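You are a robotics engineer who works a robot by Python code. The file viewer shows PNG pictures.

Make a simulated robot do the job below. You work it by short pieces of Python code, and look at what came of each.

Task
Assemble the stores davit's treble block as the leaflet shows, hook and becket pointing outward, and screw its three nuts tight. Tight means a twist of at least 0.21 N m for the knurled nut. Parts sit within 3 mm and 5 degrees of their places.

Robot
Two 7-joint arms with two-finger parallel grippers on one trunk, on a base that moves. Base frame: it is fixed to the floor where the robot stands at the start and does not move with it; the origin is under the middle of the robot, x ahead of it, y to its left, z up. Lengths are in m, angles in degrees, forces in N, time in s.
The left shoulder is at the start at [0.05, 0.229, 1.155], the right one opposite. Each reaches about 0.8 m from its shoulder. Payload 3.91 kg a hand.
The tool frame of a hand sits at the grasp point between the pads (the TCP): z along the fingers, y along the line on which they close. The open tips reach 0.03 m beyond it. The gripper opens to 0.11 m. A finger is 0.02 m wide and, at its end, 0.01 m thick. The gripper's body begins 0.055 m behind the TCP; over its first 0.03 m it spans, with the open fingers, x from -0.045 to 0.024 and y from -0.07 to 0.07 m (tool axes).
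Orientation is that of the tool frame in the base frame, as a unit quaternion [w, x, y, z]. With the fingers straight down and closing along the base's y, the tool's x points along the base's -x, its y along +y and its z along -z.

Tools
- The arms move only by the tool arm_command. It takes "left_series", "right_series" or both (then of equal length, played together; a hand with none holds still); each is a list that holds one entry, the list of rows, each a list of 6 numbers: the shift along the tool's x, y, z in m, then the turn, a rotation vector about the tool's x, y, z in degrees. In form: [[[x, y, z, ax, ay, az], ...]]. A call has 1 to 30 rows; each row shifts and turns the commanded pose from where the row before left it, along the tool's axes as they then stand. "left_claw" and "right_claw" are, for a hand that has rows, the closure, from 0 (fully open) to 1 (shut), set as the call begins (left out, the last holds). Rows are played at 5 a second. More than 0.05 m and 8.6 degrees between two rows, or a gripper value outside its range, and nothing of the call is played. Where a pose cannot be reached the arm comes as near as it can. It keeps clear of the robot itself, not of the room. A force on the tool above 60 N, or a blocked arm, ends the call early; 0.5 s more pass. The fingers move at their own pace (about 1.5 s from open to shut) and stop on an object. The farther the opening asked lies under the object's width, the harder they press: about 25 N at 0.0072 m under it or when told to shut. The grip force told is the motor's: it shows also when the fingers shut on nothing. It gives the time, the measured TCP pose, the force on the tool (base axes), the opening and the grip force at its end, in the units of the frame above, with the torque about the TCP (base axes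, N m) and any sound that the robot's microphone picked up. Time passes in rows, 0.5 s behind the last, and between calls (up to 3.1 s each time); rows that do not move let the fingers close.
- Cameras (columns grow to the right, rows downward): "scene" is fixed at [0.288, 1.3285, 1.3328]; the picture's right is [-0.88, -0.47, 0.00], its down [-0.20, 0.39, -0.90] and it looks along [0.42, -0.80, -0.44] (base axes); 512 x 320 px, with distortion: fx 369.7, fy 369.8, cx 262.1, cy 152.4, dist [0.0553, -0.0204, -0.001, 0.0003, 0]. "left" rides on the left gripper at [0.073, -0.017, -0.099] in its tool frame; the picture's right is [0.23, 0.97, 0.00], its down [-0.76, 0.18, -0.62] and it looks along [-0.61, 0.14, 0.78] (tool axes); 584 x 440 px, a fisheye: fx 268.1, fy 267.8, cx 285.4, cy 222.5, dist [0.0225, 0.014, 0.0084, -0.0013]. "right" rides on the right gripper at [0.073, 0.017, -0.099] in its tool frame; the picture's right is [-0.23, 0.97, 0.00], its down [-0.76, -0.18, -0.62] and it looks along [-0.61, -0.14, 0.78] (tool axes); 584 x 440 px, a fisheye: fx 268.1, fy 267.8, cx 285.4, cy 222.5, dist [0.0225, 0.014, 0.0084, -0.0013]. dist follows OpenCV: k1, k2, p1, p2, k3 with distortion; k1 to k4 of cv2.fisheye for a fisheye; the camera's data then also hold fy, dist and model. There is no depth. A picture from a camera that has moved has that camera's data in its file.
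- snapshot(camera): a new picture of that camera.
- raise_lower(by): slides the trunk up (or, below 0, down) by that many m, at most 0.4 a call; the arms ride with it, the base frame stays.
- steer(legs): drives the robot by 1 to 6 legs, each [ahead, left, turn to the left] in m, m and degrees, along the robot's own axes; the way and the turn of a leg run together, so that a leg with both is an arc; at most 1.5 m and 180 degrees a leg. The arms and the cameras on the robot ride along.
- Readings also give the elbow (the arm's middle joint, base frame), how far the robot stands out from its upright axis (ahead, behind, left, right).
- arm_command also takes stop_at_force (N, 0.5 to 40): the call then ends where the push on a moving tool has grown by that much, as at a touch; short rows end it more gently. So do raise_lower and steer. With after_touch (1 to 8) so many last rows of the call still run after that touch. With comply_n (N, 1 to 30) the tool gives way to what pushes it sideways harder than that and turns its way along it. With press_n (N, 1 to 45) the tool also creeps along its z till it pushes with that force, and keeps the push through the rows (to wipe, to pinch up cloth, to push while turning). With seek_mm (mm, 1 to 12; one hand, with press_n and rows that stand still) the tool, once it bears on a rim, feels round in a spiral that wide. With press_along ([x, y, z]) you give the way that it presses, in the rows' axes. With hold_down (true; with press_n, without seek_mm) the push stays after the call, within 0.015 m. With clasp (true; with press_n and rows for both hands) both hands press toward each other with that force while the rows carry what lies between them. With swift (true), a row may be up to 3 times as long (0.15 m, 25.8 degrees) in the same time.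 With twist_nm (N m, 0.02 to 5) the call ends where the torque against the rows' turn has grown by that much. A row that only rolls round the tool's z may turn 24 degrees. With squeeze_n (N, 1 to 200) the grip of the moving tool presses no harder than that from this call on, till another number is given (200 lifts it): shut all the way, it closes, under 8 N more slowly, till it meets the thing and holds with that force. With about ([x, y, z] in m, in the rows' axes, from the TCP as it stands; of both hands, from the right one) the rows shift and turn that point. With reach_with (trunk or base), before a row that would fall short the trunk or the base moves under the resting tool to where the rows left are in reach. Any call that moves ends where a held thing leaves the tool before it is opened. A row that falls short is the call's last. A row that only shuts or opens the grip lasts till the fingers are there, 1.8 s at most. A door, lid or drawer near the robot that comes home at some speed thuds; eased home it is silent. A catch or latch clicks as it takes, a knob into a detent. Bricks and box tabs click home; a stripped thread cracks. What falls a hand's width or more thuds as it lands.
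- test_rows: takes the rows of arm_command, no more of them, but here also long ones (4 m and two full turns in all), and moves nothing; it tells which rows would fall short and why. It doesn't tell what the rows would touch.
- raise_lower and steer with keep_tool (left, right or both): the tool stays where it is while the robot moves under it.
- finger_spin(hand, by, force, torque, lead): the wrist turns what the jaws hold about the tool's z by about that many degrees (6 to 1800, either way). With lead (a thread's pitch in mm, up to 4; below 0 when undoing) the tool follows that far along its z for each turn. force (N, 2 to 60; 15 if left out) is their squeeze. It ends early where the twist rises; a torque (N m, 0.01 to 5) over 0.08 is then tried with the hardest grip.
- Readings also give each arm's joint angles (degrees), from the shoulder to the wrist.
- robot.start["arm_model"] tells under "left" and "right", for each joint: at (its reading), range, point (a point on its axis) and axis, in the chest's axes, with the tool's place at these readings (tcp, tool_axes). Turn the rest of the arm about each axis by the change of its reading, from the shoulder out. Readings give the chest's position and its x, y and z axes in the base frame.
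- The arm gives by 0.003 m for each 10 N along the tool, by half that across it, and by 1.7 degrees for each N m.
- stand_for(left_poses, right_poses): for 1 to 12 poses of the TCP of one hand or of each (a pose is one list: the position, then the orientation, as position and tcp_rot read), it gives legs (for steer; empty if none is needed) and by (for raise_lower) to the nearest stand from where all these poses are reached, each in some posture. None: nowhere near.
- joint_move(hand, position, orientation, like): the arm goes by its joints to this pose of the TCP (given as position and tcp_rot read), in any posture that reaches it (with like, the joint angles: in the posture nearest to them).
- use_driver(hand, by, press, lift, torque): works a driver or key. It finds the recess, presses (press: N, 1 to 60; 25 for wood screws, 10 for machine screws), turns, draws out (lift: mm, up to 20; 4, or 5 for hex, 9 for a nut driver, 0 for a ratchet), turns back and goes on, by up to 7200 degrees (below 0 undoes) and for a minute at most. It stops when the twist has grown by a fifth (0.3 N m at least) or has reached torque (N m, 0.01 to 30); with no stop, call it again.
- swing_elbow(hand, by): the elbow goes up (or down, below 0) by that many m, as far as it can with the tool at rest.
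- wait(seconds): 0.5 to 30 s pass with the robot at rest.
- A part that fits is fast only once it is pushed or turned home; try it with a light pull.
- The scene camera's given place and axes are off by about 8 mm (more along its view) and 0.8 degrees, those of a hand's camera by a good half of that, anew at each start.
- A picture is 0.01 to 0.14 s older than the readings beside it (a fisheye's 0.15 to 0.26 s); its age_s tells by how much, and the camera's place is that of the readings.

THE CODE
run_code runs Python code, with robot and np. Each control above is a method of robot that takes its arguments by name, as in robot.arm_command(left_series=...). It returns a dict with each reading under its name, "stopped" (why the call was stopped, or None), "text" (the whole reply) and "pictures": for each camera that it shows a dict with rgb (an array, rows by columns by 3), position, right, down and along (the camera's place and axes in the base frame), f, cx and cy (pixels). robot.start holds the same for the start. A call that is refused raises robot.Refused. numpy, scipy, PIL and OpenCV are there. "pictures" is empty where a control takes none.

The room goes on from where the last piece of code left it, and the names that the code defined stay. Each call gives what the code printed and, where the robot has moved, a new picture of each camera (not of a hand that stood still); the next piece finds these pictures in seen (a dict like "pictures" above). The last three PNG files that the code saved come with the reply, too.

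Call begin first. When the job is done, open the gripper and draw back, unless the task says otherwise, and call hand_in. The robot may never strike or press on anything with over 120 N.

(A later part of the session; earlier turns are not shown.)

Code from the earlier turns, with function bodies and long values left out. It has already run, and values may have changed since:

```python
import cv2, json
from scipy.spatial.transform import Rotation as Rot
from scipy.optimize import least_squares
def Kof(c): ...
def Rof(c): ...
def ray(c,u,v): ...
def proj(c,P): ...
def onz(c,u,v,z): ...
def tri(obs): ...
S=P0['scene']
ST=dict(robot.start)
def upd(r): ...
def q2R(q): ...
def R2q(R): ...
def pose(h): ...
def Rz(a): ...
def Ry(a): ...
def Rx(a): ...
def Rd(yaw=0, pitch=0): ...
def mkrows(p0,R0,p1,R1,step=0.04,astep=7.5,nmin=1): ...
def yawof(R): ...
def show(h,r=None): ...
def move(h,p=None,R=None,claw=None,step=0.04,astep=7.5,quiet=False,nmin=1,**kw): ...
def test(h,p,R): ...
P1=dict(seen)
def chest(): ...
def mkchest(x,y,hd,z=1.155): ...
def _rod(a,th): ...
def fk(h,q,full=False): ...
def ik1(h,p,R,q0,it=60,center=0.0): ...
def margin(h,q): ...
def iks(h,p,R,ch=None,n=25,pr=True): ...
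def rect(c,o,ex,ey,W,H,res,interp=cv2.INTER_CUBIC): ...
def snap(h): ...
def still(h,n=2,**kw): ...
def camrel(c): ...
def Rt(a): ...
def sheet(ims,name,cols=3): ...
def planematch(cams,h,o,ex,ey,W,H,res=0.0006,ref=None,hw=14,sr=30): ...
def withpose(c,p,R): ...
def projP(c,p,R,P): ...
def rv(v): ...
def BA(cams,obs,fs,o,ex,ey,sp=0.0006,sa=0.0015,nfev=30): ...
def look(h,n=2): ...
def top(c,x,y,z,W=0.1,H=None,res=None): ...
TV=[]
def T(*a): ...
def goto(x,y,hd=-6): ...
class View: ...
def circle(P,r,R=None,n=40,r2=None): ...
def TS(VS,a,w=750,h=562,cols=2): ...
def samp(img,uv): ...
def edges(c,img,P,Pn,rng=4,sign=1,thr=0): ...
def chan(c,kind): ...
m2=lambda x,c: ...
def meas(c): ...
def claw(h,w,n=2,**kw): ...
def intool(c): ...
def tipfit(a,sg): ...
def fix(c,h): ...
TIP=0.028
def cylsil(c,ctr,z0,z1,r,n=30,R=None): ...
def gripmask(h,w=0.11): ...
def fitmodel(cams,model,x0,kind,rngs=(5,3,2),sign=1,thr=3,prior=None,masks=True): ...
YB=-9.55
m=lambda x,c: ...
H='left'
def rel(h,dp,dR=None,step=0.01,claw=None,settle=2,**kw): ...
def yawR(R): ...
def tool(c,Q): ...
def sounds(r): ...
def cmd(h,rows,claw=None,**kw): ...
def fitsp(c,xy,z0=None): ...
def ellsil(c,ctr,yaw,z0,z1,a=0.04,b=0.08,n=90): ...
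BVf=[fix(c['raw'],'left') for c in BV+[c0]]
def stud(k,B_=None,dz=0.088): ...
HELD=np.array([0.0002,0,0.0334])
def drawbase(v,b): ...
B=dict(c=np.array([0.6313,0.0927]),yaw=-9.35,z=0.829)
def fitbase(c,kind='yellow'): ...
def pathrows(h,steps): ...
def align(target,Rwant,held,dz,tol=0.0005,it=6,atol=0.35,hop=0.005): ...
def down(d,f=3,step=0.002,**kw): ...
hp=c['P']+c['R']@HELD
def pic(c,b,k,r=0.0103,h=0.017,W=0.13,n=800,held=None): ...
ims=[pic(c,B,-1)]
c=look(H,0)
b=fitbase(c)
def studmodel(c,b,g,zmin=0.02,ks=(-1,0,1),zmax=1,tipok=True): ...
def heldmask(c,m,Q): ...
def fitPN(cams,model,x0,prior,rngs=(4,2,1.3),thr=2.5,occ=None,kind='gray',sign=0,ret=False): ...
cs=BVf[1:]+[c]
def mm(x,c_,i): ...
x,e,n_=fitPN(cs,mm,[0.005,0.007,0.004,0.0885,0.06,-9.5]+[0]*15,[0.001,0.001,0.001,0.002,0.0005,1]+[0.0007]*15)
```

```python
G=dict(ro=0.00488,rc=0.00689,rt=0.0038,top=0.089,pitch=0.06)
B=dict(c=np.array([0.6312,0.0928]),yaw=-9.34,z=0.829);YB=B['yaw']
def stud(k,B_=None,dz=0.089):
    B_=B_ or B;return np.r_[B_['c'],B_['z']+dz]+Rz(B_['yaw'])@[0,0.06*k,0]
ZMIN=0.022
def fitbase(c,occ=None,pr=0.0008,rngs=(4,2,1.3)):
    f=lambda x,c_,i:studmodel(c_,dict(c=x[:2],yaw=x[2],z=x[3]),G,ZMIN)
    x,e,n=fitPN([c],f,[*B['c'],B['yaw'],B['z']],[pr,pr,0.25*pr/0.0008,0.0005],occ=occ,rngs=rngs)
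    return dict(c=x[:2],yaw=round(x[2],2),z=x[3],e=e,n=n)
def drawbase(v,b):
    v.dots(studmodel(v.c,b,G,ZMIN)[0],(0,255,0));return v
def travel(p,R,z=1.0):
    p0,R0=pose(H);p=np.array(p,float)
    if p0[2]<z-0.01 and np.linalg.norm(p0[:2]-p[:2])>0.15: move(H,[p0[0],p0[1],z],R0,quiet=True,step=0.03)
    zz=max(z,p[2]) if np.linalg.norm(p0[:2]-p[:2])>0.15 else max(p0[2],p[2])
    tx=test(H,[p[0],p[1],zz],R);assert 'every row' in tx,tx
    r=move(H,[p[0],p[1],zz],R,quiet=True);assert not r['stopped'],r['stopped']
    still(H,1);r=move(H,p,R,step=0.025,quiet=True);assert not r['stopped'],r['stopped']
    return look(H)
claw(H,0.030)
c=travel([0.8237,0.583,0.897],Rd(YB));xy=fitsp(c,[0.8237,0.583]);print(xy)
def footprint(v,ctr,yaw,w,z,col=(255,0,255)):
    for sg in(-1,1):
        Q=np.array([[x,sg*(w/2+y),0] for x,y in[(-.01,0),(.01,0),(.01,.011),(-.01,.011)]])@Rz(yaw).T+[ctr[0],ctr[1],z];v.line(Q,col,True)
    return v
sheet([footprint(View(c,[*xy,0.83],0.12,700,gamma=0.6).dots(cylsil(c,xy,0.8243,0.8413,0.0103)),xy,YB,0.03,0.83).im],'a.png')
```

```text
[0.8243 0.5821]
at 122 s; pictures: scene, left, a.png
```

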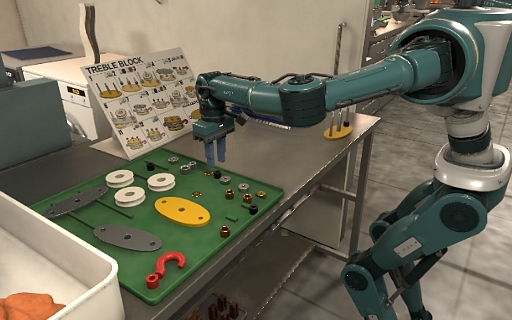

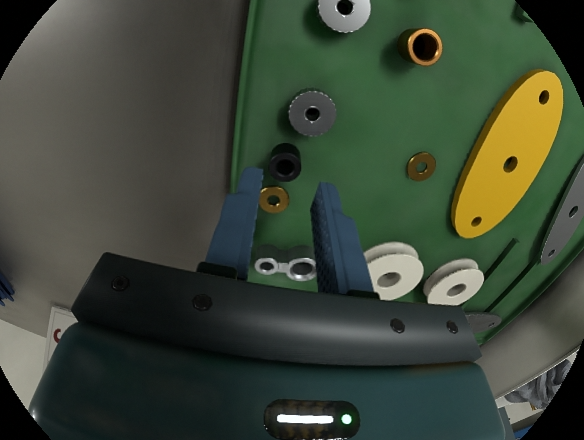

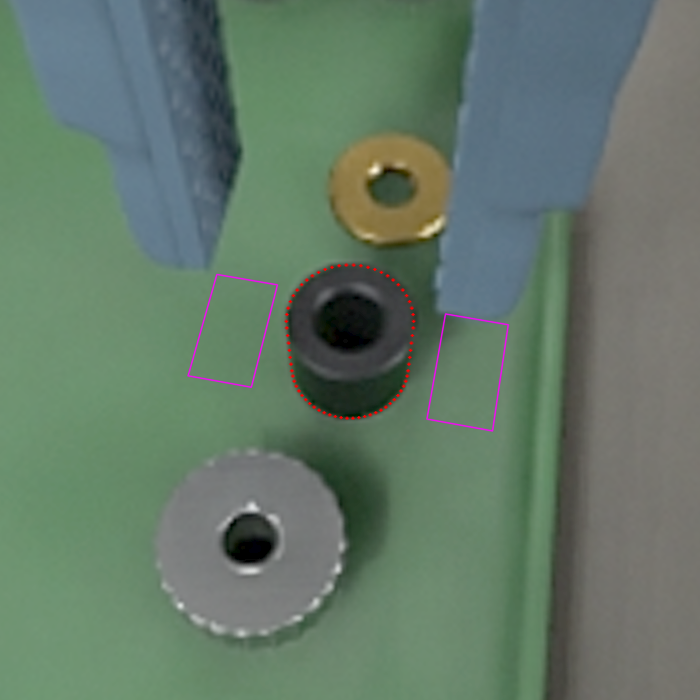

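```python
def pick(fit,xy,z0,ztop,ztip,R,sq=15,wexp=None,off=np.zeros(3)):
    "fit(c,xy)->xy ; z0 bottom, ztop top of part, ztip height of the finger tips; off = TCP offset from the part"
    global HELD
    c,t=align(lambda c:np.r_[fit(c,xy),ztop+TIP+0.005]+off,R,np.zeros(3),0,tol=0.0009,it=4)
    xy=(t-off)[:2];assert np.hypot(*(t-c['P'])[:2])<0.002
    r=down(c['P'][2]-(ztip+TIP),4,0.003);assert not r['stopped'],r['stopped']
    c=look(H);xy=fit(c,xy);print('in hand',tool(c,[*xy,z0])*1e3)
    claw(H,0,9,squeeze_n=sq);c2=look(H,0);show(H)
    HELD=tool(c,[*xy,z0]);HELD[1]=tool(c,t-[0,0,0]-off)[1]*0
    if wexp: assert abs(ST[H+'_grip_width']-wexp)<0.003,ST[H+'_grip_width']
    return c,c2,xy
def heldcyl(c,r,h):
    hp=c['P']+c['R']@HELD;return [np.vstack([circle(hp,r),circle(hp+[0,0,h],r)])]
def put(k,zseat,r,h,R,gap=0.001,wopen=None,lift=True,ims=None):
    s=stud(k);travel(s+[0,0,HELD[2]+0.02]-R@np.r_[HELD[:2],0],R)
    c,t=align(lambda c:stud(k,fitbase(c,heldcyl(c,r,h))),R,HELD,0.005)
    ims.append(pic(c,fitbase(c,heldcyl(c,r,h)),k,r,h,n=600))
    assert np.hypot(*(t-c['P']-c['R']@HELD)[:2])<0.001
    rr=down(0.017);assert not rr['stopped'],rr['stopped']
    while True:
        p,Rr=pose(H);d=(p+Rr@HELD)[2]-zseat-gap
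        if d<0.001: break
        rr=down(min(d,0.04),4,0.003)
        if rr['stopped'] or d<=0.04: break
    c=look(H);d=(c['P']+c['R']@HELD)[2]-zseat;print('over seat mm',d*1e3);assert d<gap+0.003
    claw(H,wopen,6);rel(H,[0,0,0.975-c['P'][2]],step=0.015);c=look(H,0);b=fitbase(c);print(b);ims.append(pic(c,b,k,r=0,n=600))
ims=[]
ca,cb,xy=pick(fitsp,xy,0.8243,0.842,0.832,Rd(YB),wexp=0.02)
rel(H,[0,0,0.04])
try: put(1,0.829,0.0103,0.017,Rd(YB),gap=0.002,wopen=0.032,ims=ims)
finally: sheet(ims,'a.png')
```

```text
err mm [  0.    -1.84 -21.77] deg [ 0.17 -0.15  0.05]
  err mm [-0.17 -0.   -0.73] deg [ 0.14 -0.19  0.05]
left p [0.8243 0.5803 0.8598] yaw -9.40 z [-0.0022 -0.0018 -1.    ] F [0.1, -0.5, 0.3] T [0.02, 0.0, 0.03] w 0.0299 gf 0.0 t 124.9 
in hand [ 1.1612  1.5023 34.8265]
left p [0.8241 0.5807 0.8599] yaw -9.40 z [-0.0022 -0.0018 -1.    ] F [1.2, 0.1, 0.2] T [0.02, 0.01, -0.01] w 0.0202 gf 13.0 t 127.8 
  err mm [ -2.06  -0.25 -14.49] deg [-0.15  0.36  0.07]
  err mm [ 1.44 -0.34  0.67] deg [ 0.03 -0.09  0.04]
  err mm [-0.45  0.61  0.32] deg [ 0.03 -0.09  0.1 ]
  err mm [-0.66 -0.14 -0.4 ] deg [ 0.02 -0.09  0.04]
  err mm [ 0.39  0.52 -0.31] deg [ 0.   -0.07  0.09]
  err mm [-0.34 -0.91 -0.11] deg [ 0.04 -0.09 -0.05]
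  err mm [0.53 0.59 0.48] deg [-0.   -0.04  0.06]
left p [0.6423 0.1511 0.9403] yaw -9.40 z [-0.002   0.0002 -1.    ] F [1.0, 0.1, -0.3] T [-0.04, -0.04, 0.04] w 0.0202 gf 12.8 t 143.9 
left p [0.6403 0.1531 0.8997] yaw -9.29 z [-0.0002 -0.002  -1.    ] F [1.2, 0.1, -0.1] T [-0.01, 0.01, 0.03] w 0.0202 gf 13.3 t 147.1 
left p [0.6427 0.1516 0.8647] yaw -9.40 z [ 0.  0. -1.] F [0.2, 0.3, -0.4] T [0.05, 0.02, 0.01] w 0.0202 gf 12.9 t 150.0 
over seat mm 0.10619257990851505
{'c': array([0.6298, 0.0923]), 'yaw': np.float64(-9.42), 'z': np.float64(0.8288476999300995), 'e': 0.19, 'n': 177}
at 154 s; pictures: scene, left, a.png
```

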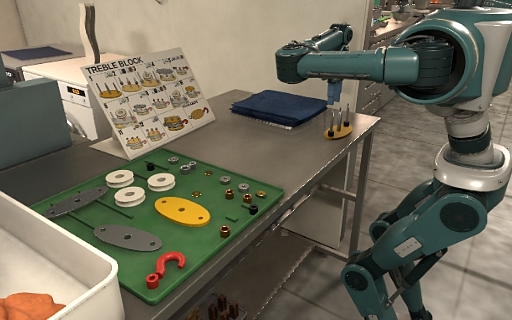

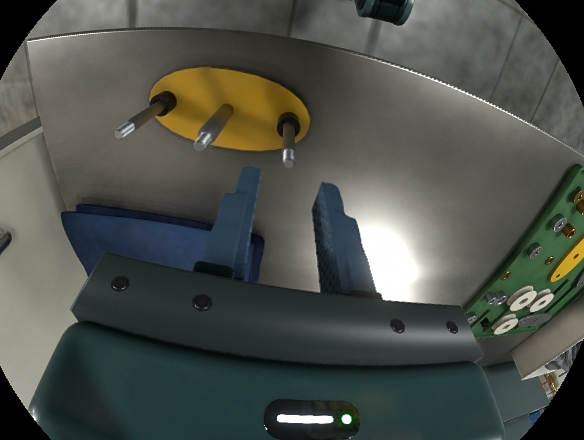

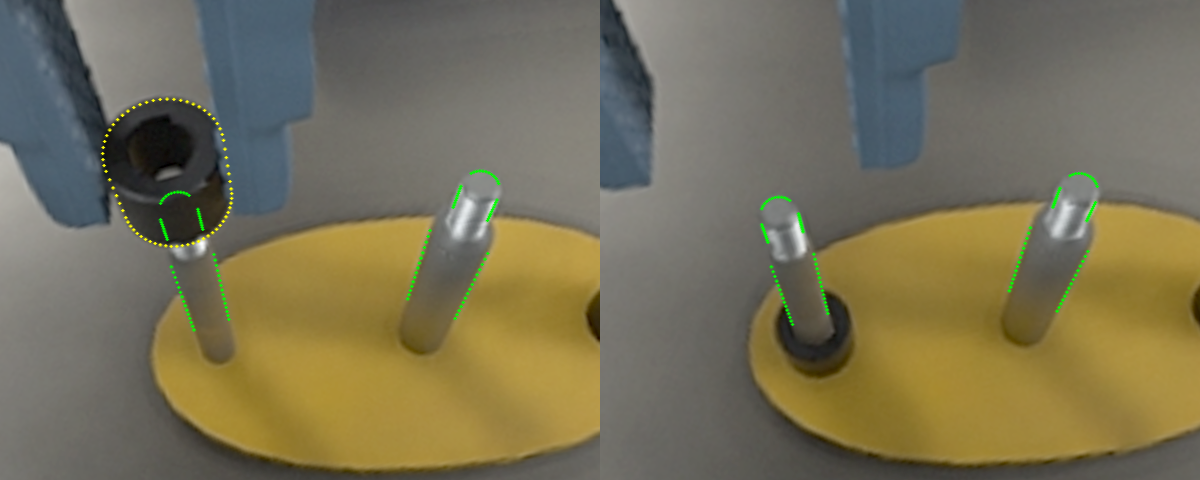

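```python
def align(target,Rwant,held,dz,tol=0.0006,it=6,atol=0.35,hop=0.005):
    for i in range(it+1):
        c=look(H,0);t=target(c);hp=c['P']+c['R']@held;e=t+[0,0,dz]-hp
        dr=Rot.from_matrix(Rwant@c['R'].T).as_rotvec();a=np.degrees(np.linalg.norm(dr))
        print('  err mm',(e*1e3).round(1),'deg',np.degrees(dr).round(2))
        if (np.hypot(*e[:2])<tol and abs(e[2])<0.002 and a<atol) or i==it: break
        dR=rv(dr*0.85) if a>atol*0.8 else None
        if dR is not None: e=t+[0,0,dz]-(c['P']+dR@c['R']@held)
        if i>0 and np.hypot(*e[:2])<0.002: e[:2]*=0.65
        cmd(H,pathrows(H,[(np.array([e[0],e[1],max(e[2],0)+hop]),dR),(np.zeros(3),None),(np.array([0,0,min(e[2],0)-hop]),None),(np.zeros(3),None),(np.zeros(3),None)]))
    return c,t
claw(H,0.036)
c1=travel([0.755,0.65,0.92],Rd(YB));c2=travel([0.738,0.656,0.897],Rd(YB))
m=lambda x,c:[cylsil(c,x[:2],x[2],x[3],x[4])]
x,e,n_=fitmodel([c1,c2],m,[0.7378,0.655,0.8243,0.842,0.011],'notgreen',sign=1,thr=2,prior=[.01,.01,.0005,.001,.003]);print(x,e,n_)
sheet([View(c,[x[0],x[1],0.835],0.06,500,gamma=0.6).dots(m(x,c)[0]).im for c in(c1,c2)],'a.png')
```

```text
[0.7372 0.6545 0.8279 0.8436 0.0103] 0.42 116
at 163 s; pictures: scene, left, a.png
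```

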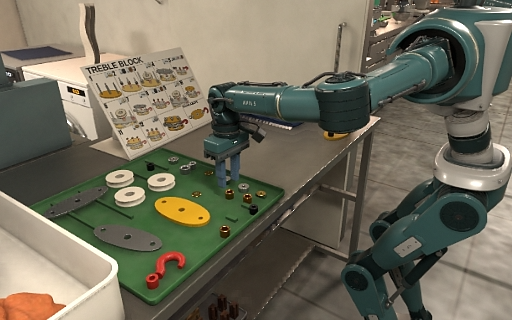

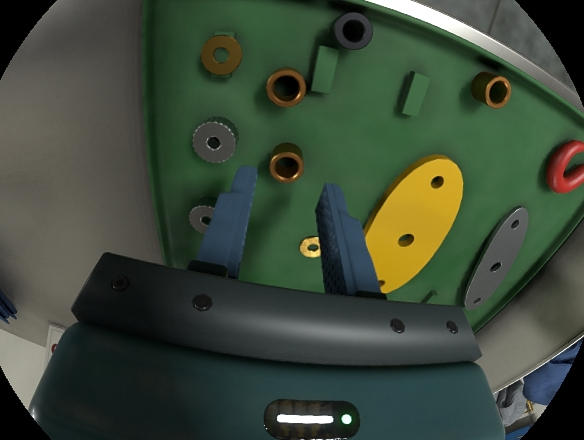

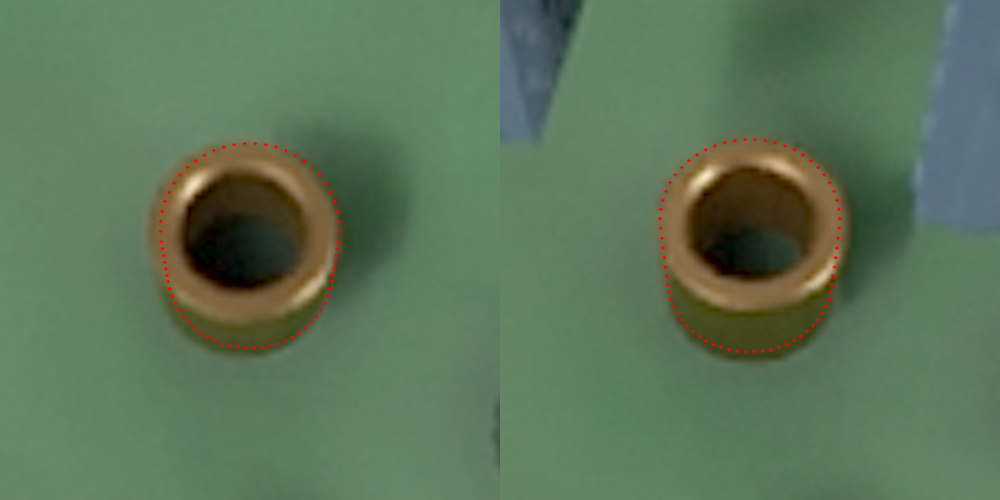

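```python
x,e,n_=fitmodel([c1,c2,TV[1],TV[2]],lambda x,c:[circle(x[:3],x[3])],[0.7372,0.6548,0.841,0.0075],'gray',sign=-1,thr=3);print(x,e,n_)
for c in (c1,c2): print(fitmodel([c],lambda x,c:[circle([x[0],x[1],0.841],x[2])],[0.7372,0.6548,0.0075],'gray',sign=-1,thr=3))
def fitring(r,z,sign=-1,kind='gray',rngs=(6,3,2),nmin=20,emax=0.5,thr=3):
    def f(c,xy):
        x,e,n=fitmodel([c],lambda x,c:[circle([x[0],x[1],z],r,n=48)],xy,kind,sign=sign,thr=thr,rngs=rngs)
        assert n>nmin and e<emax,(x,e,n)
        return x
    return f
fitbush=fitring(0.0074,0.841)
xy=fitbush(c2,x[:2]);ims=[]
ca,cb,xy=pick(fitbush,xy,0.8243,0.842,0.832,Rd(YB),wexp=0.022)
rel(H,[0,0,0.04])
try: put(0,0.829,0.011,0.0175,Rd(YB),gap=0.002,wopen=0.034,ims=ims)
finally: sheet(ims,'a.png')
```

```text
[0.7366 0.6557 0.8441 0.0075] 0.43 149
(array([0.7374, 0.6553, 0.0076]), 0.14, 40)
(array([0.7377, 0.6543, 0.0077]), 0.13, 40)
  err mm [ -0.   -0.7 -21.4] deg [ 0.   -0.1   0.03]
  err mm [-0.5 -1.4 -0.3] deg [ 0.02 -0.07  0.03]
  err mm [-0.1 -0.4  0.1] deg [ 0.02 -0.    0.02]
left p [0.7359 0.6547 0.8608] yaw -9.29 z [-0.002   0.0002 -1.    ] F [0.4, 0.3, 0.5] T [0.02, 0.01, 0.03] w 0.0363 gf 0.0 t 166.4 
in hand [-1.1337 -0.152  36.4681]
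left p [0.7358 0.6547 0.8611] yaw -9.29 z [ 0.  0. -1.] F [0.1, 0.1, 0.0] T [-0.01, 0.0, 0.03] w 0.0204 gf 13.3 t 169.5 
  err mm [ -0.6  -0.4 -12.6] deg [ 0.02 -0.06 -0.03]
  err mm [-0.8 -1.1 -0.1] deg [ 0.06 -0.06 -0.09]
  err mm [ 0.4 -1.  -0.1] deg [-0.01  0.01 -0.05]
  err mm [-0.1 -0.   0.1] deg [ 0.02  0.01 -0.05]
left p [0.6288 0.093  0.9423] yaw -9.18 z [-0.002   0.0002 -1.    ] F [0.4, 0.0, -1.0] T [-0.02, 0.01, -0.01] w 0.0204 gf 13.7 t 183.2 
left p [0.6304 0.0929 0.9005] yaw -9.40 z [-0.0002 -0.002  -1.    ] F [1.0, -0.6, -0.3] T [-0.01, -0.03, 0.0] w 0.0204 gf 14.5 t 186.4 
left p [0.6279 0.0933 0.8673] yaw -9.29 z [ 0.  0. -1.] F [0.0, -0.4, -0.6] T [-0.01, -0.02, -0.01] w 0.0204 gf 14.0 t 189.2 
over seat mm 2.0286427364354376
{'c': array([0.6307, 0.0918]), 'yaw': np.float64(-9.34), 'z': np.float64(0.8297147230947096), 'e': 0.26, 'n': 172}
at 194 s; pictures: scene, left, a.png
```

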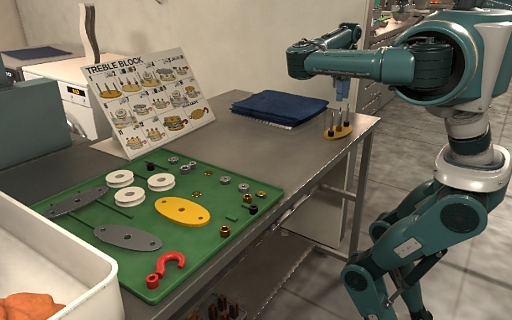

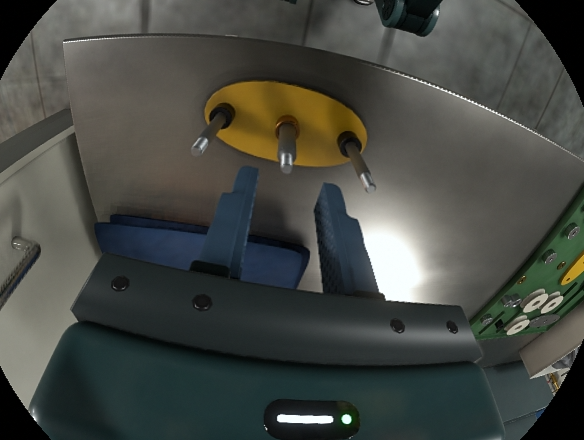

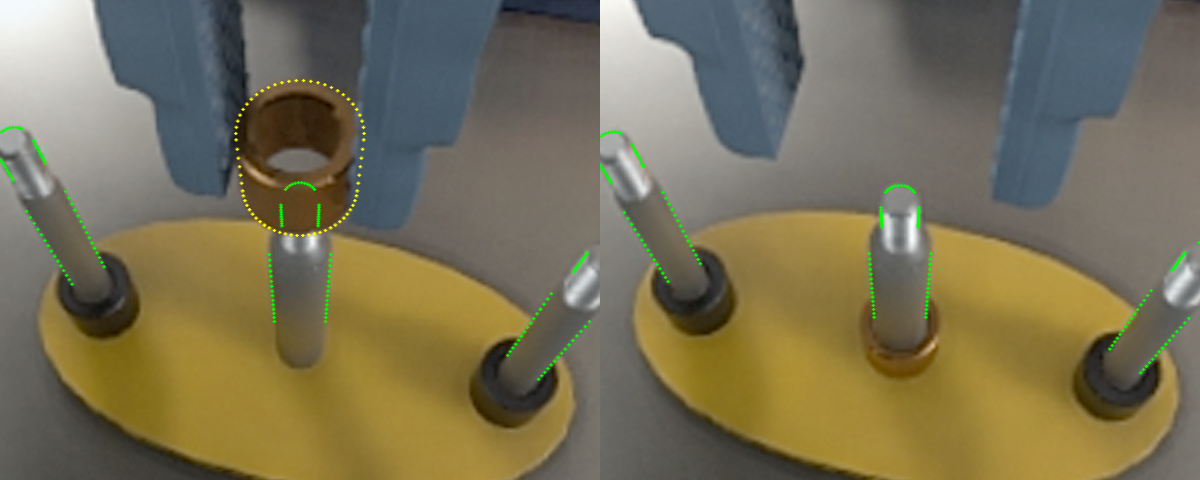

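```python
YA=YB-90
claw(H,0.088,1)
move(H,[0.70,0.42,1.0],Rd(YA));print(ST['left_joint angles'])
goto(0.37,0.45)
c1=travel([0.93,0.64,0.94],Rd(YA));c2=travel([0.9304,0.688,0.90],Rd(YA));print(ST['left_joint angles'])
x,e,n_=fitmodel([c1,c2,fix(TV[0]['raw'],'left'),fix(TV[4]['raw'],'left')],lambda x,c:[cylsil(c,x[:2],x[2],x[3],x[4],n=40)],[0.9304,0.6875,0.8243,0.840,0.035],'gray',sign=1,thr=6);print(x,e,n_)
sheet([footprint(View(c,[x[0],x[1],0.835],0.15,600,gamma=0.8).dots(cylsil(c,x[:2],*x[2:])),x[:2],YA,0.088,0.826).im for c in(c1,c2)],'a.png')
```

```text
left p [0.699  0.42   1.0005] yaw -99.66 z [ 0.0061  0.0052 -1.    ] F [-0.5, 0.3, -0.7] T [0.01, 0.02, 0.02] w 0.0875 gf 0.1 t 197.8 
[82.9, 60.2, -75.3, 119.2, 90.7, -99.4, -35.2]
base [0.3697, 0.4441, -5.9] None
[74.9, 46.9, -79.2, 80.1, 79.9, -88.2, -60.8]
code24:16: RuntimeWarning: invalid value encountered in divide
  nn/=np.linalg.norm(nn,axis=1)[:,None]
code29:33: RuntimeWarning: invalid value encountered in cast
  ii=np.clip(np.round(w).astype(int),0,[583,439]);ok&=m[ii[:,1],ii[:,0]]==0
[0.9305 0.6875 0.8253 0.8416 0.0348] 0.29 307
at 207 s; pictures: scene, right, left, a.png
```

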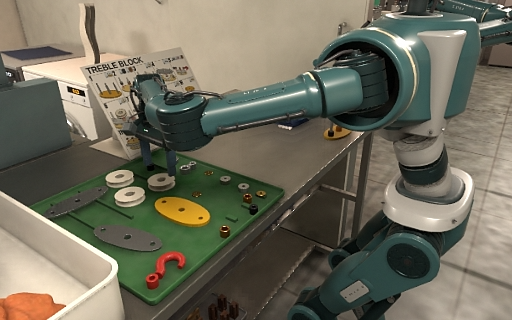

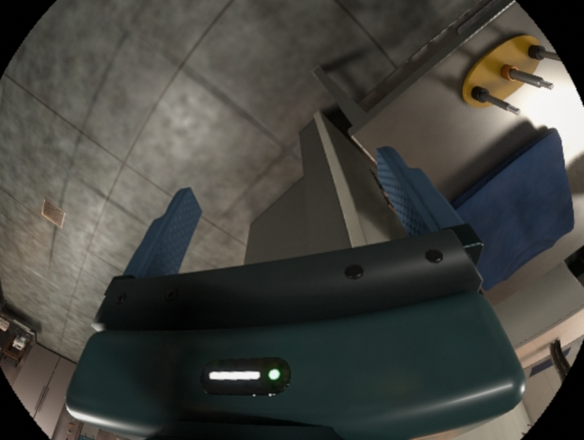

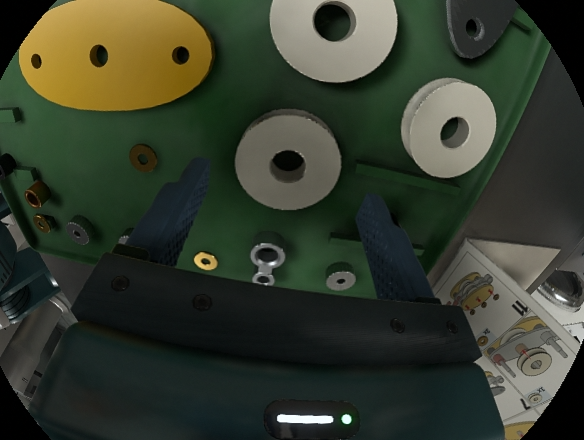

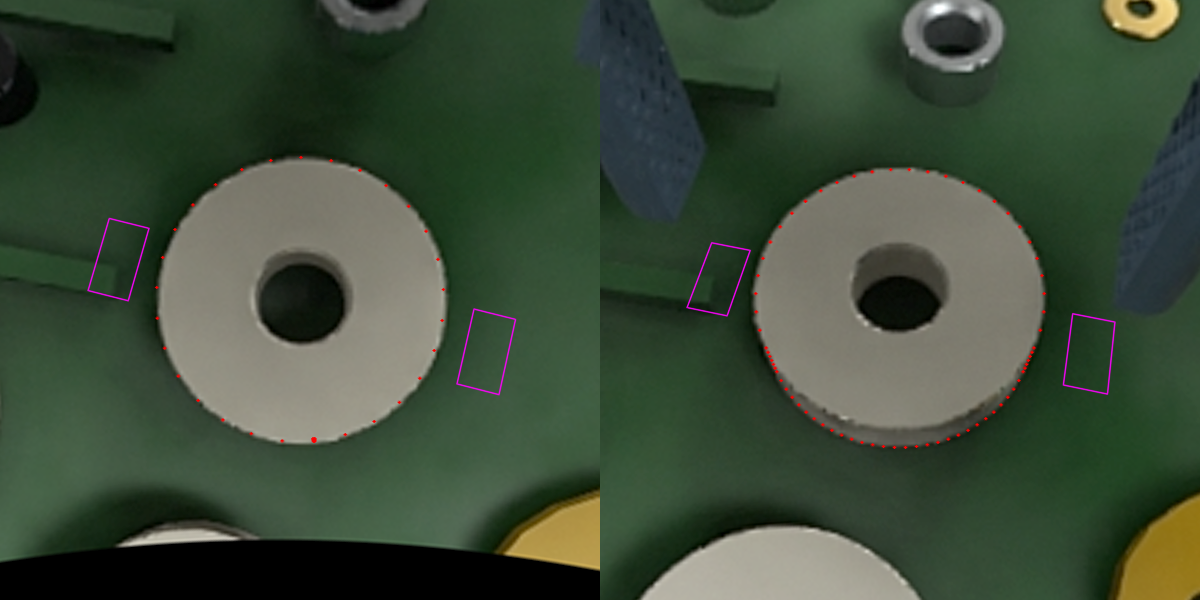

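```python
import warnings;warnings.filterwarnings('ignore')
def cylsil(c,ctr,z0,z1,r,n=30,R=None):
    d=c['position'][:2]-np.array(ctr[:2]);D=np.linalg.norm(d);a0=np.arctan2(d[1],d[0]);b=np.arccos(min(r/D,0.98))
    an=a0+np.linspace(-b,b,n);af=a0+np.linspace(b,2*np.pi-b,n)
    f=lambda a,z:np.c_[ctr[0]+r*np.cos(a),ctr[1]+r*np.sin(a),z+0*a]
    s=np.linspace(0,1,7)[1:-1]
    return np.vstack([f(an,z0),f(an[-1]+0*s,z0+(z1-z0)*s),f(af,z1),f(af[-1]+0*s,z1+(z0-z1)*s)])
def fitsheave(c,xy):
    x,e,n=fitmodel([c],lambda y,c:[cylsil(c,y,0.8248,0.8412,0.0348,40)],xy,'gray',rngs=(7,3,2),sign=1,thr=6)
    assert n>35 and e<0.5,(x,e,n)
    return x
claw(H,0.082,1);c=travel([0.9305,0.6875,0.895],Rd(-120));xy=fitsheave(c,x[:2]);print(xy)
sheet([footprint(View(c,[*xy,0.835],0.15,600,gamma=0.7).dots(cylsil(c,xy,0.8248,0.8412,0.0348)),xy,-120,0.082,0.826).im],'a.png')
```

```text
[0.9304 0.6878]
at 210 s; pictures: scene, left, a.png
```

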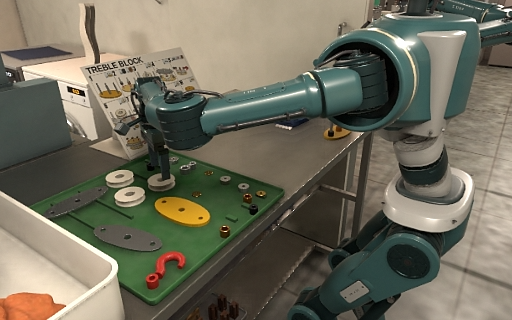

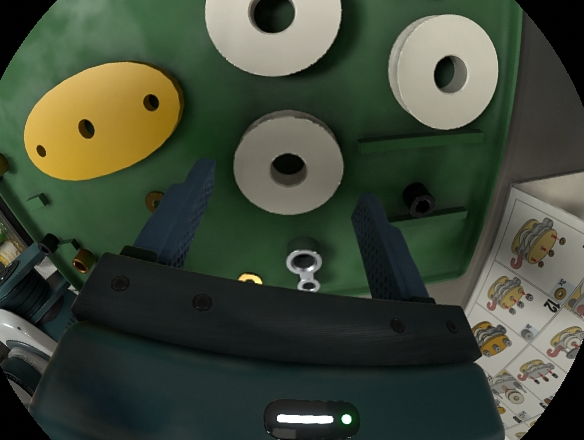

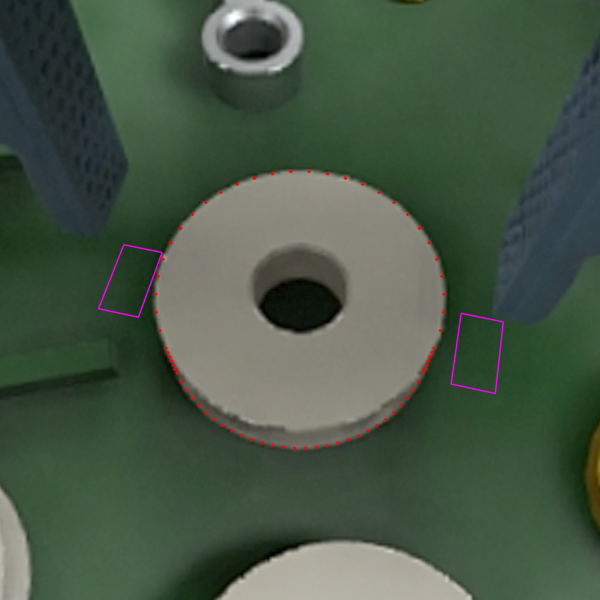

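```python
def pick(fit,xy,z0,ztop,ztip,R,sq=15,wexp=None,off=np.zeros(3),wtol=0.003):
    global HELD
    c,t=align(lambda c:np.r_[fit(c,xy),ztop+TIP+0.005]+off,R,np.zeros(3),0,tol=0.0009,it=4)
    xy=(t-off)[:2];assert np.hypot(*(t-c['P'])[:2])<0.002
    r=down(c['P'][2]-(ztip+TIP),4,0.003 if ztip-z0>0.003 else 0.002)
    c=look(H)
    if r['stopped']: print('stopped with tips at',c['P'][2]-TIP);assert c['P'][2]-TIP-ztip<0.0025
    xy=fit(c,xy);print('in hand',tool(c,[*xy,z0])*1e3)
    claw(H,0,9,squeeze_n=sq);c2=look(H,0);show(H)
    HELD=tool(c,[*xy,z0]);HELD[1]=0
    if wexp: assert abs(ST[H+'_grip_width']-wexp)<wtol,ST[H+'_grip_width']
    return c,c2,xy
ca,cb,xy=pick(fitsheave,xy,0.8248,0.8412,0.8255,Rd(-120),wexp=0.069)
rel(H,[0,0,0.05]);c=look(H,0);show(H)
def heldpic(c,r,h,W=0.1,n=600):
    hp=c['P']+c['R']@HELD;return View(c,hp+[0,0,h/2],W,n,gamma=0.7).dots(cylsil(c,hp,hp[2],hp[2]+h,r),(255,0,0)).im
sheet([heldpic(c,0.0348,0.0164)],'a.png')
```

```text
err mm [  0.2  -0.1 -18.9] deg [-0.27 -0.07 -0.26]
  err mm [-1.   0.1 -1.2] deg [ 0.44 -0.33 -0.11]
  err mm [ 0.5 -0.3 -0.6] deg [ 0.2   0.06 -0.26]
left p [0.929  0.6876 0.8544] yaw -119.74 z [ 0.002  -0.0035 -1.    ] F [1.0, -0.6, -0.7] T [-0.02, 0.0, 0.0] w 0.0817 gf 0.1 t 214.6 
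in hand [-0.303   0.5606 29.2162]
left p [0.9295 0.6877 0.8542] yaw -120.00 z [ 0.001  -0.0017 -1.    ] F [-0.4, 0.1, -0.1] T [-0.02, 0.01, -0.01] w 0.0682 gf 14.9 t 217.7 
left p [0.9304 0.6882 0.9042] yaw -119.90 z [ 0.001  -0.0017 -1.    ] F [0.1, 0.5, -0.4] T [-0.03, 0.01, -0.03] w 0.0682 gf 14.5 t 219.6
at 220 s; pictures: scene, left, a.png
```

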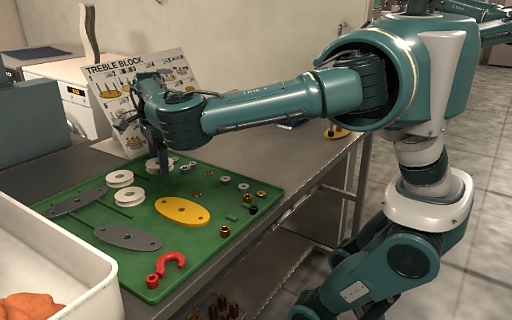

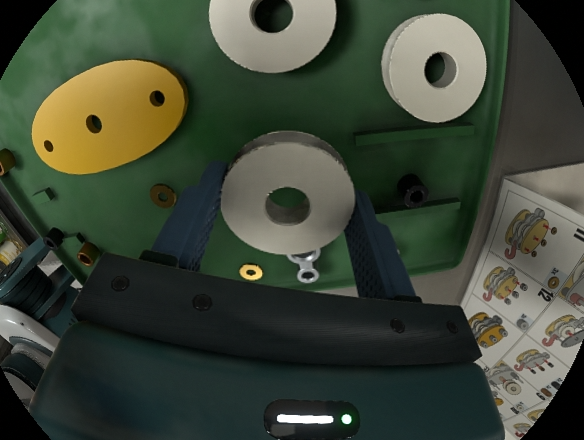

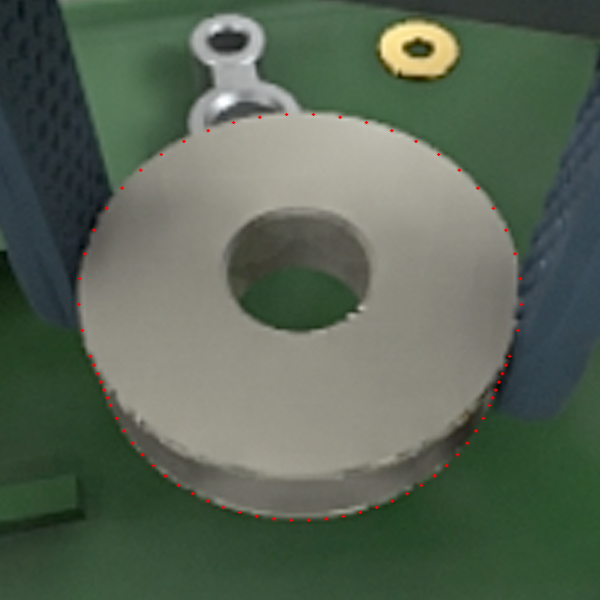

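```python
def toplace(R):
    p,R0=pose(H);move(H,[p[0],p[1],1.0],R0,quiet=True,step=0.03)
    X,Y,_=ST['robot x, y, heading']
    if np.hypot(X-0.28,Y-0.22)>0.03:
        move(H,[X+0.40,Y+0.12,1.0],R,quiet=True);goto(0.28,0.22)
def putsheave(zseat,ims,R,zrel):
    r,h=0.0348,0.0164
    travel(stud(0)+[0,0,HELD[2]+0.02],R)
    c,t=align(lambda c:stud(0,fitbase(c,heldcyl(c,r,h))),R,HELD,0.005,tol=0.001)
    ims.append(pic(c,fitbase(c,heldcyl(c,r,h)),0,r,h,W=0.16,n=500))
    d=0.918+0.005-(zseat+0.018+0.005)
    for dd in ([d/2,d/2] if d>0.04 else [d]):
        rr=down(dd,3,0.003);assert not rr['stopped']
    c,t=align(lambda c:stud(0,fitbase(c,heldcyl(c,r,h)),dz=zseat+0.018-0.829),R,HELD,0.004,tol=0.0006,hop=0.004)
    ims.append(pic(c,fitbase(c,heldcyl(c,r,h)),0,r,h,W=0.16,n=500))
    rr=down((c['P']+c['R']@HELD)[2]-zrel,3,0.002);c=look(H);print('bottom at',(c['P']+c['R']@HELD),'TCP',c['P'])
    ims.append(pic(c,B,0,r,h,W=0.16,n=500));return c
toplace(Rd(YA));ims=[]
try: c=putsheave(0.829,ims,Rd(YA),0.8655-HELD[2])
finally: sheet(ims,'a.png')
```

```text
base [0.2783, 0.229, -5.8] None
  err mm [  0.6  -1.2 -15.5] deg [ 0.06  0.18 -0.08]
  err mm [ 1.  -0.9  1.3] deg [-0.14 -0.33  0.17]
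  err mm [ 0.4  0.1 -0.2] deg [-0.15 -0.3   0.17]
  err mm [-0.4 -0.5 -0.9] deg [ 0.08  0.41 -0.24]
  err mm [-0.1 -0.1  0.5] deg [ 0.27 -0.05  0.19]
left p [0.6311 0.0926 0.9154] yaw -99.49 z [-0.0018 -0.0041 -1.    ] F [-0.5, -1.1, -0.9] T [0.02, -0.05, 0.01] w 0.0682 gf 14.6 t 236.5 
left p [0.63   0.091  0.8783] yaw -99.49 z [-0.0018 -0.0041 -1.    ] F [0.3, 0.4, -0.2] T [0.01, 0.03, 0.0] w 0.0682 gf 14.4 t 239.3 
  err mm [0.2 1.2 1.6] deg [ 0.27 -0.06  0.21]
  err mm [ 0.3 -0.5  0.3] deg [-0.12 -0.35 -0.31]
  err mm [-0.4 -0.1  0.2] deg [0.03 0.32 0.2 ]
  err mm [-0.3 -0.2 -1.1] deg [-0.01  0.3   0.11]
left p [0.6304 0.0925 0.8648] yaw -99.49 z [ 0.0043  0.0011 -1.    ] F [-0.7, 0.5, -0.8] T [-0.02, -0.04, -0.02] w 0.0682 gf 15.0 t 245.0 
bottom at [0.6301 0.0923 0.835 ] TCP [0.63   0.0926 0.8642]
at 246 s; pictures: scene, right, left, a.png
```

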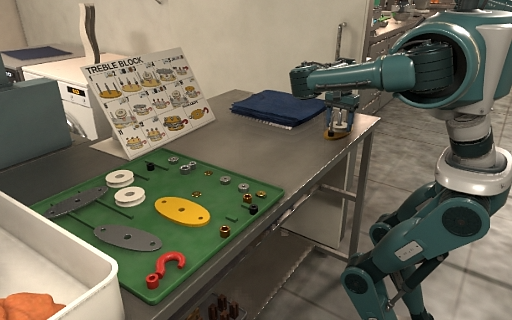

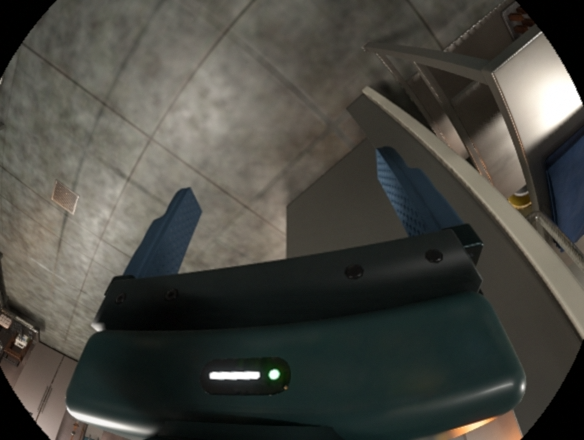

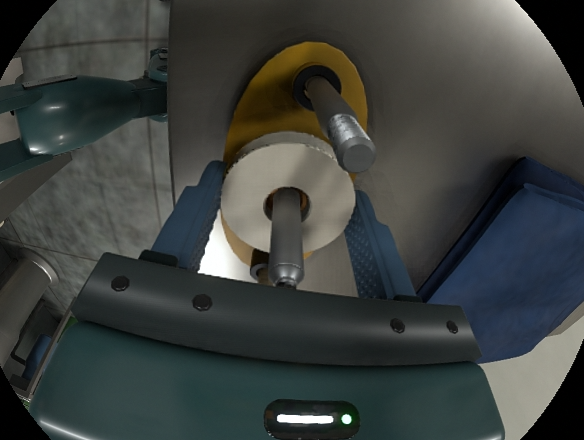

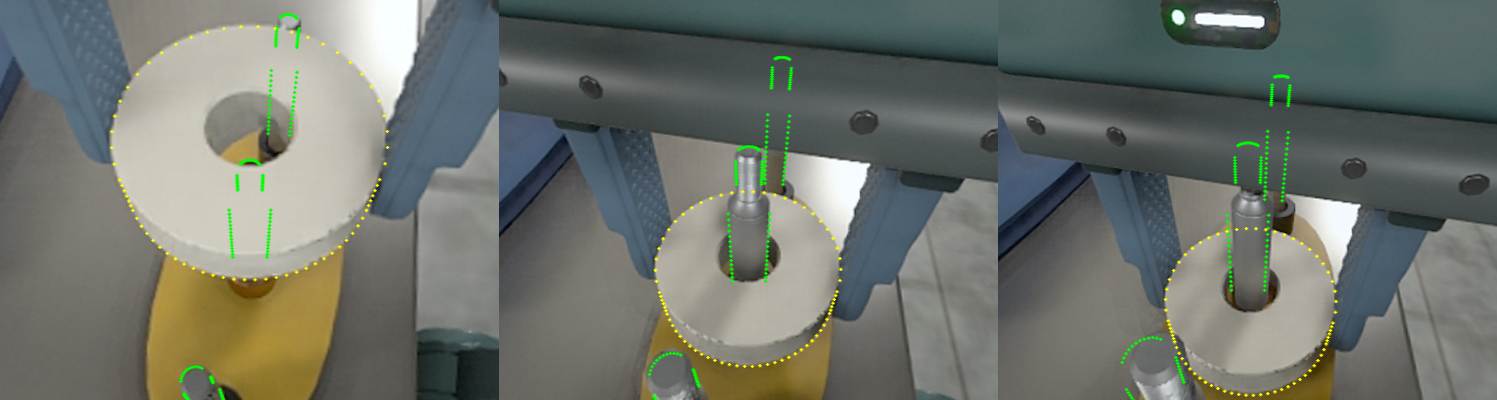

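```python
claw(H,0.082,6);rel(H,[0,0,0.12],step=0.015)
c=travel([0.60,0.098,0.975],Rd(YB,12));b=fitbase(c);print(b)
v=View(c,stud(0,b,0.03),0.19,1000,H=0.12,gamma=0.65);v.dots(cylsil(c,stud(0,b),0.829,0.8455,0.0348))
for k in(-1,1): v.dots(cylsil(c,stud(k,b),0.829,0.847,0.0103,12))
sheet([v.im],'a.png')
```

```text
{'c': array([0.6304, 0.0921]), 'yaw': np.float64(-9.27), 'z': np.float64(0.8290045928610522), 'e': 0.12, 'n': 118}
at 254 s; pictures: scene, left, a.png
```

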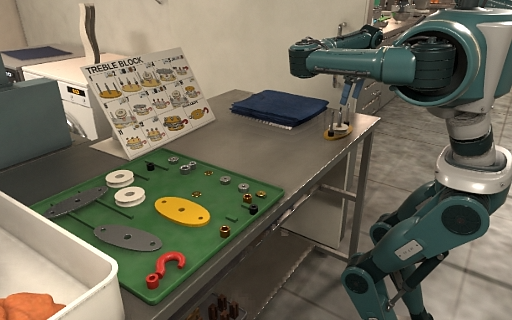

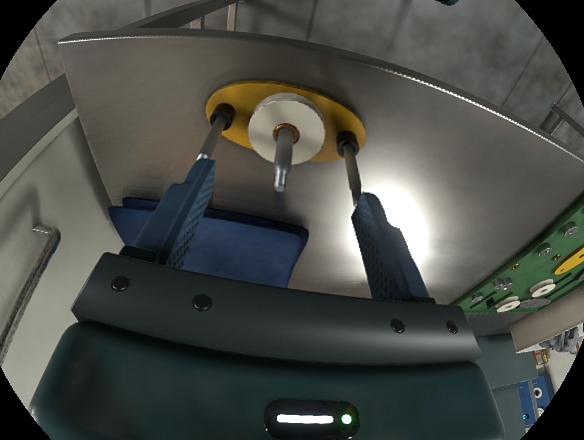

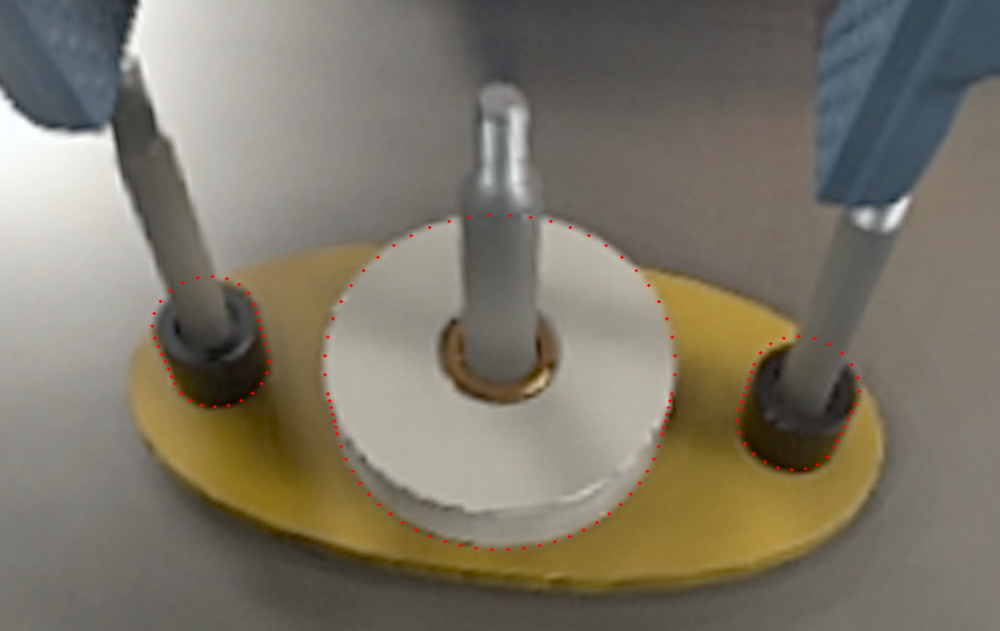

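```python
B['c']=np.array([0.6305,0.0923])
print('tub corner',tri([(S,116,265),(TV[3],527,123),(P1['left'],458,118)]))
def topick(x,y,R):
    p,R0=pose(H);move(H,[p[0],p[1],max(1.0,p[2])],R0,quiet=True,step=0.03)
    X,Y,_=ST['robot x, y, heading']
    if np.hypot(X-x,Y-y)>0.03:
        move(H,[X+0.42,Y+0.15,1.0],R,quiet=True);goto(x,y)
topick(0.35,0.55,Rd(9.3));claw(H,0.076,1)
c1=travel([0.90,0.90,0.96],Rd(9.3));c2=travel([0.835,0.90,0.91],Rd(9.3));print(ST['left_elbow'])
def platepts(x,hw=0.03,hl=0.08):
    "x: centre xyz of top face, yaw of long axis, pitch, roll"
    R=Rz(x[3])@Ry(x[4])@Rx(x[5]);return R
def platemodel(x,c,th,hw,hl,ro,rc,holes=True):
    R=platepts(x);t=np.arange(90)*2*np.pi/90
    P=np.c_[hl*np.cos(t),hw*np.sin(t),0*t]@R.T+x[:3];N=np.c_[np.cos(t)/hl,np.sin(t)/hw,0*t]@R.T;N/=np.linalg.norm(N,axis=1)[:,None]
    P=P-th*R[:,2]*(((c['position']-P)*N).sum(1)>0)[:,None]
    Ps=[P];Ns=[N]
    if holes:
        for k in(-1,0,1):
            t=np.arange(24)*2*np.pi/24;N=-np.c_[np.cos(t),np.sin(t),0*t]@R.T
            P=x[:3]+R@[0.06*k,0,0]-N*(rc if k==0 else ro)
            Ps.append(P-th*R[:,2]*(((c['position']-P)*N).sum(1)>0)[:,None]);Ns.append(N)
    return np.vstack(Ps),np.vstack(Ns)
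f=lambda x,c,i:platemodel(x[:6],c,*x[6:])
x,e,n_=fitPN([c1,c2],f,[0.8355,0.8985,0.833,9.3,-2.8,0,0.004,0.03,0.08,0.0055,0.0075],[.003,.003,.002,2,2,2,.001,.003,.002,.001,.001],rngs=(7,4,2,1.3));print(x,e,n_)
sheet([View(c,x[:3],0.19,750,gamma=0.7).dots(f(x,c,0)[0]).im for c in(c1,c2)],'a.png')
```

```text
tub corner (array([0.6848, 1.0313, 0.9199]), [array([10.2, -0.9]), array([-24.9,  -6.2]), array([20.9, 15.6])])
base [0.3532, 0.5471, -6.0] None
[0.5731, 1.0397, 1.1294]
[ 0.8344  0.8983  0.8348  9.7695 -2.3147  0.1028  0.0043  0.0292  0.0799  0.0058  0.008 ] 0.34 249
at 267 s; pictures: scene, right, left, a.png
```

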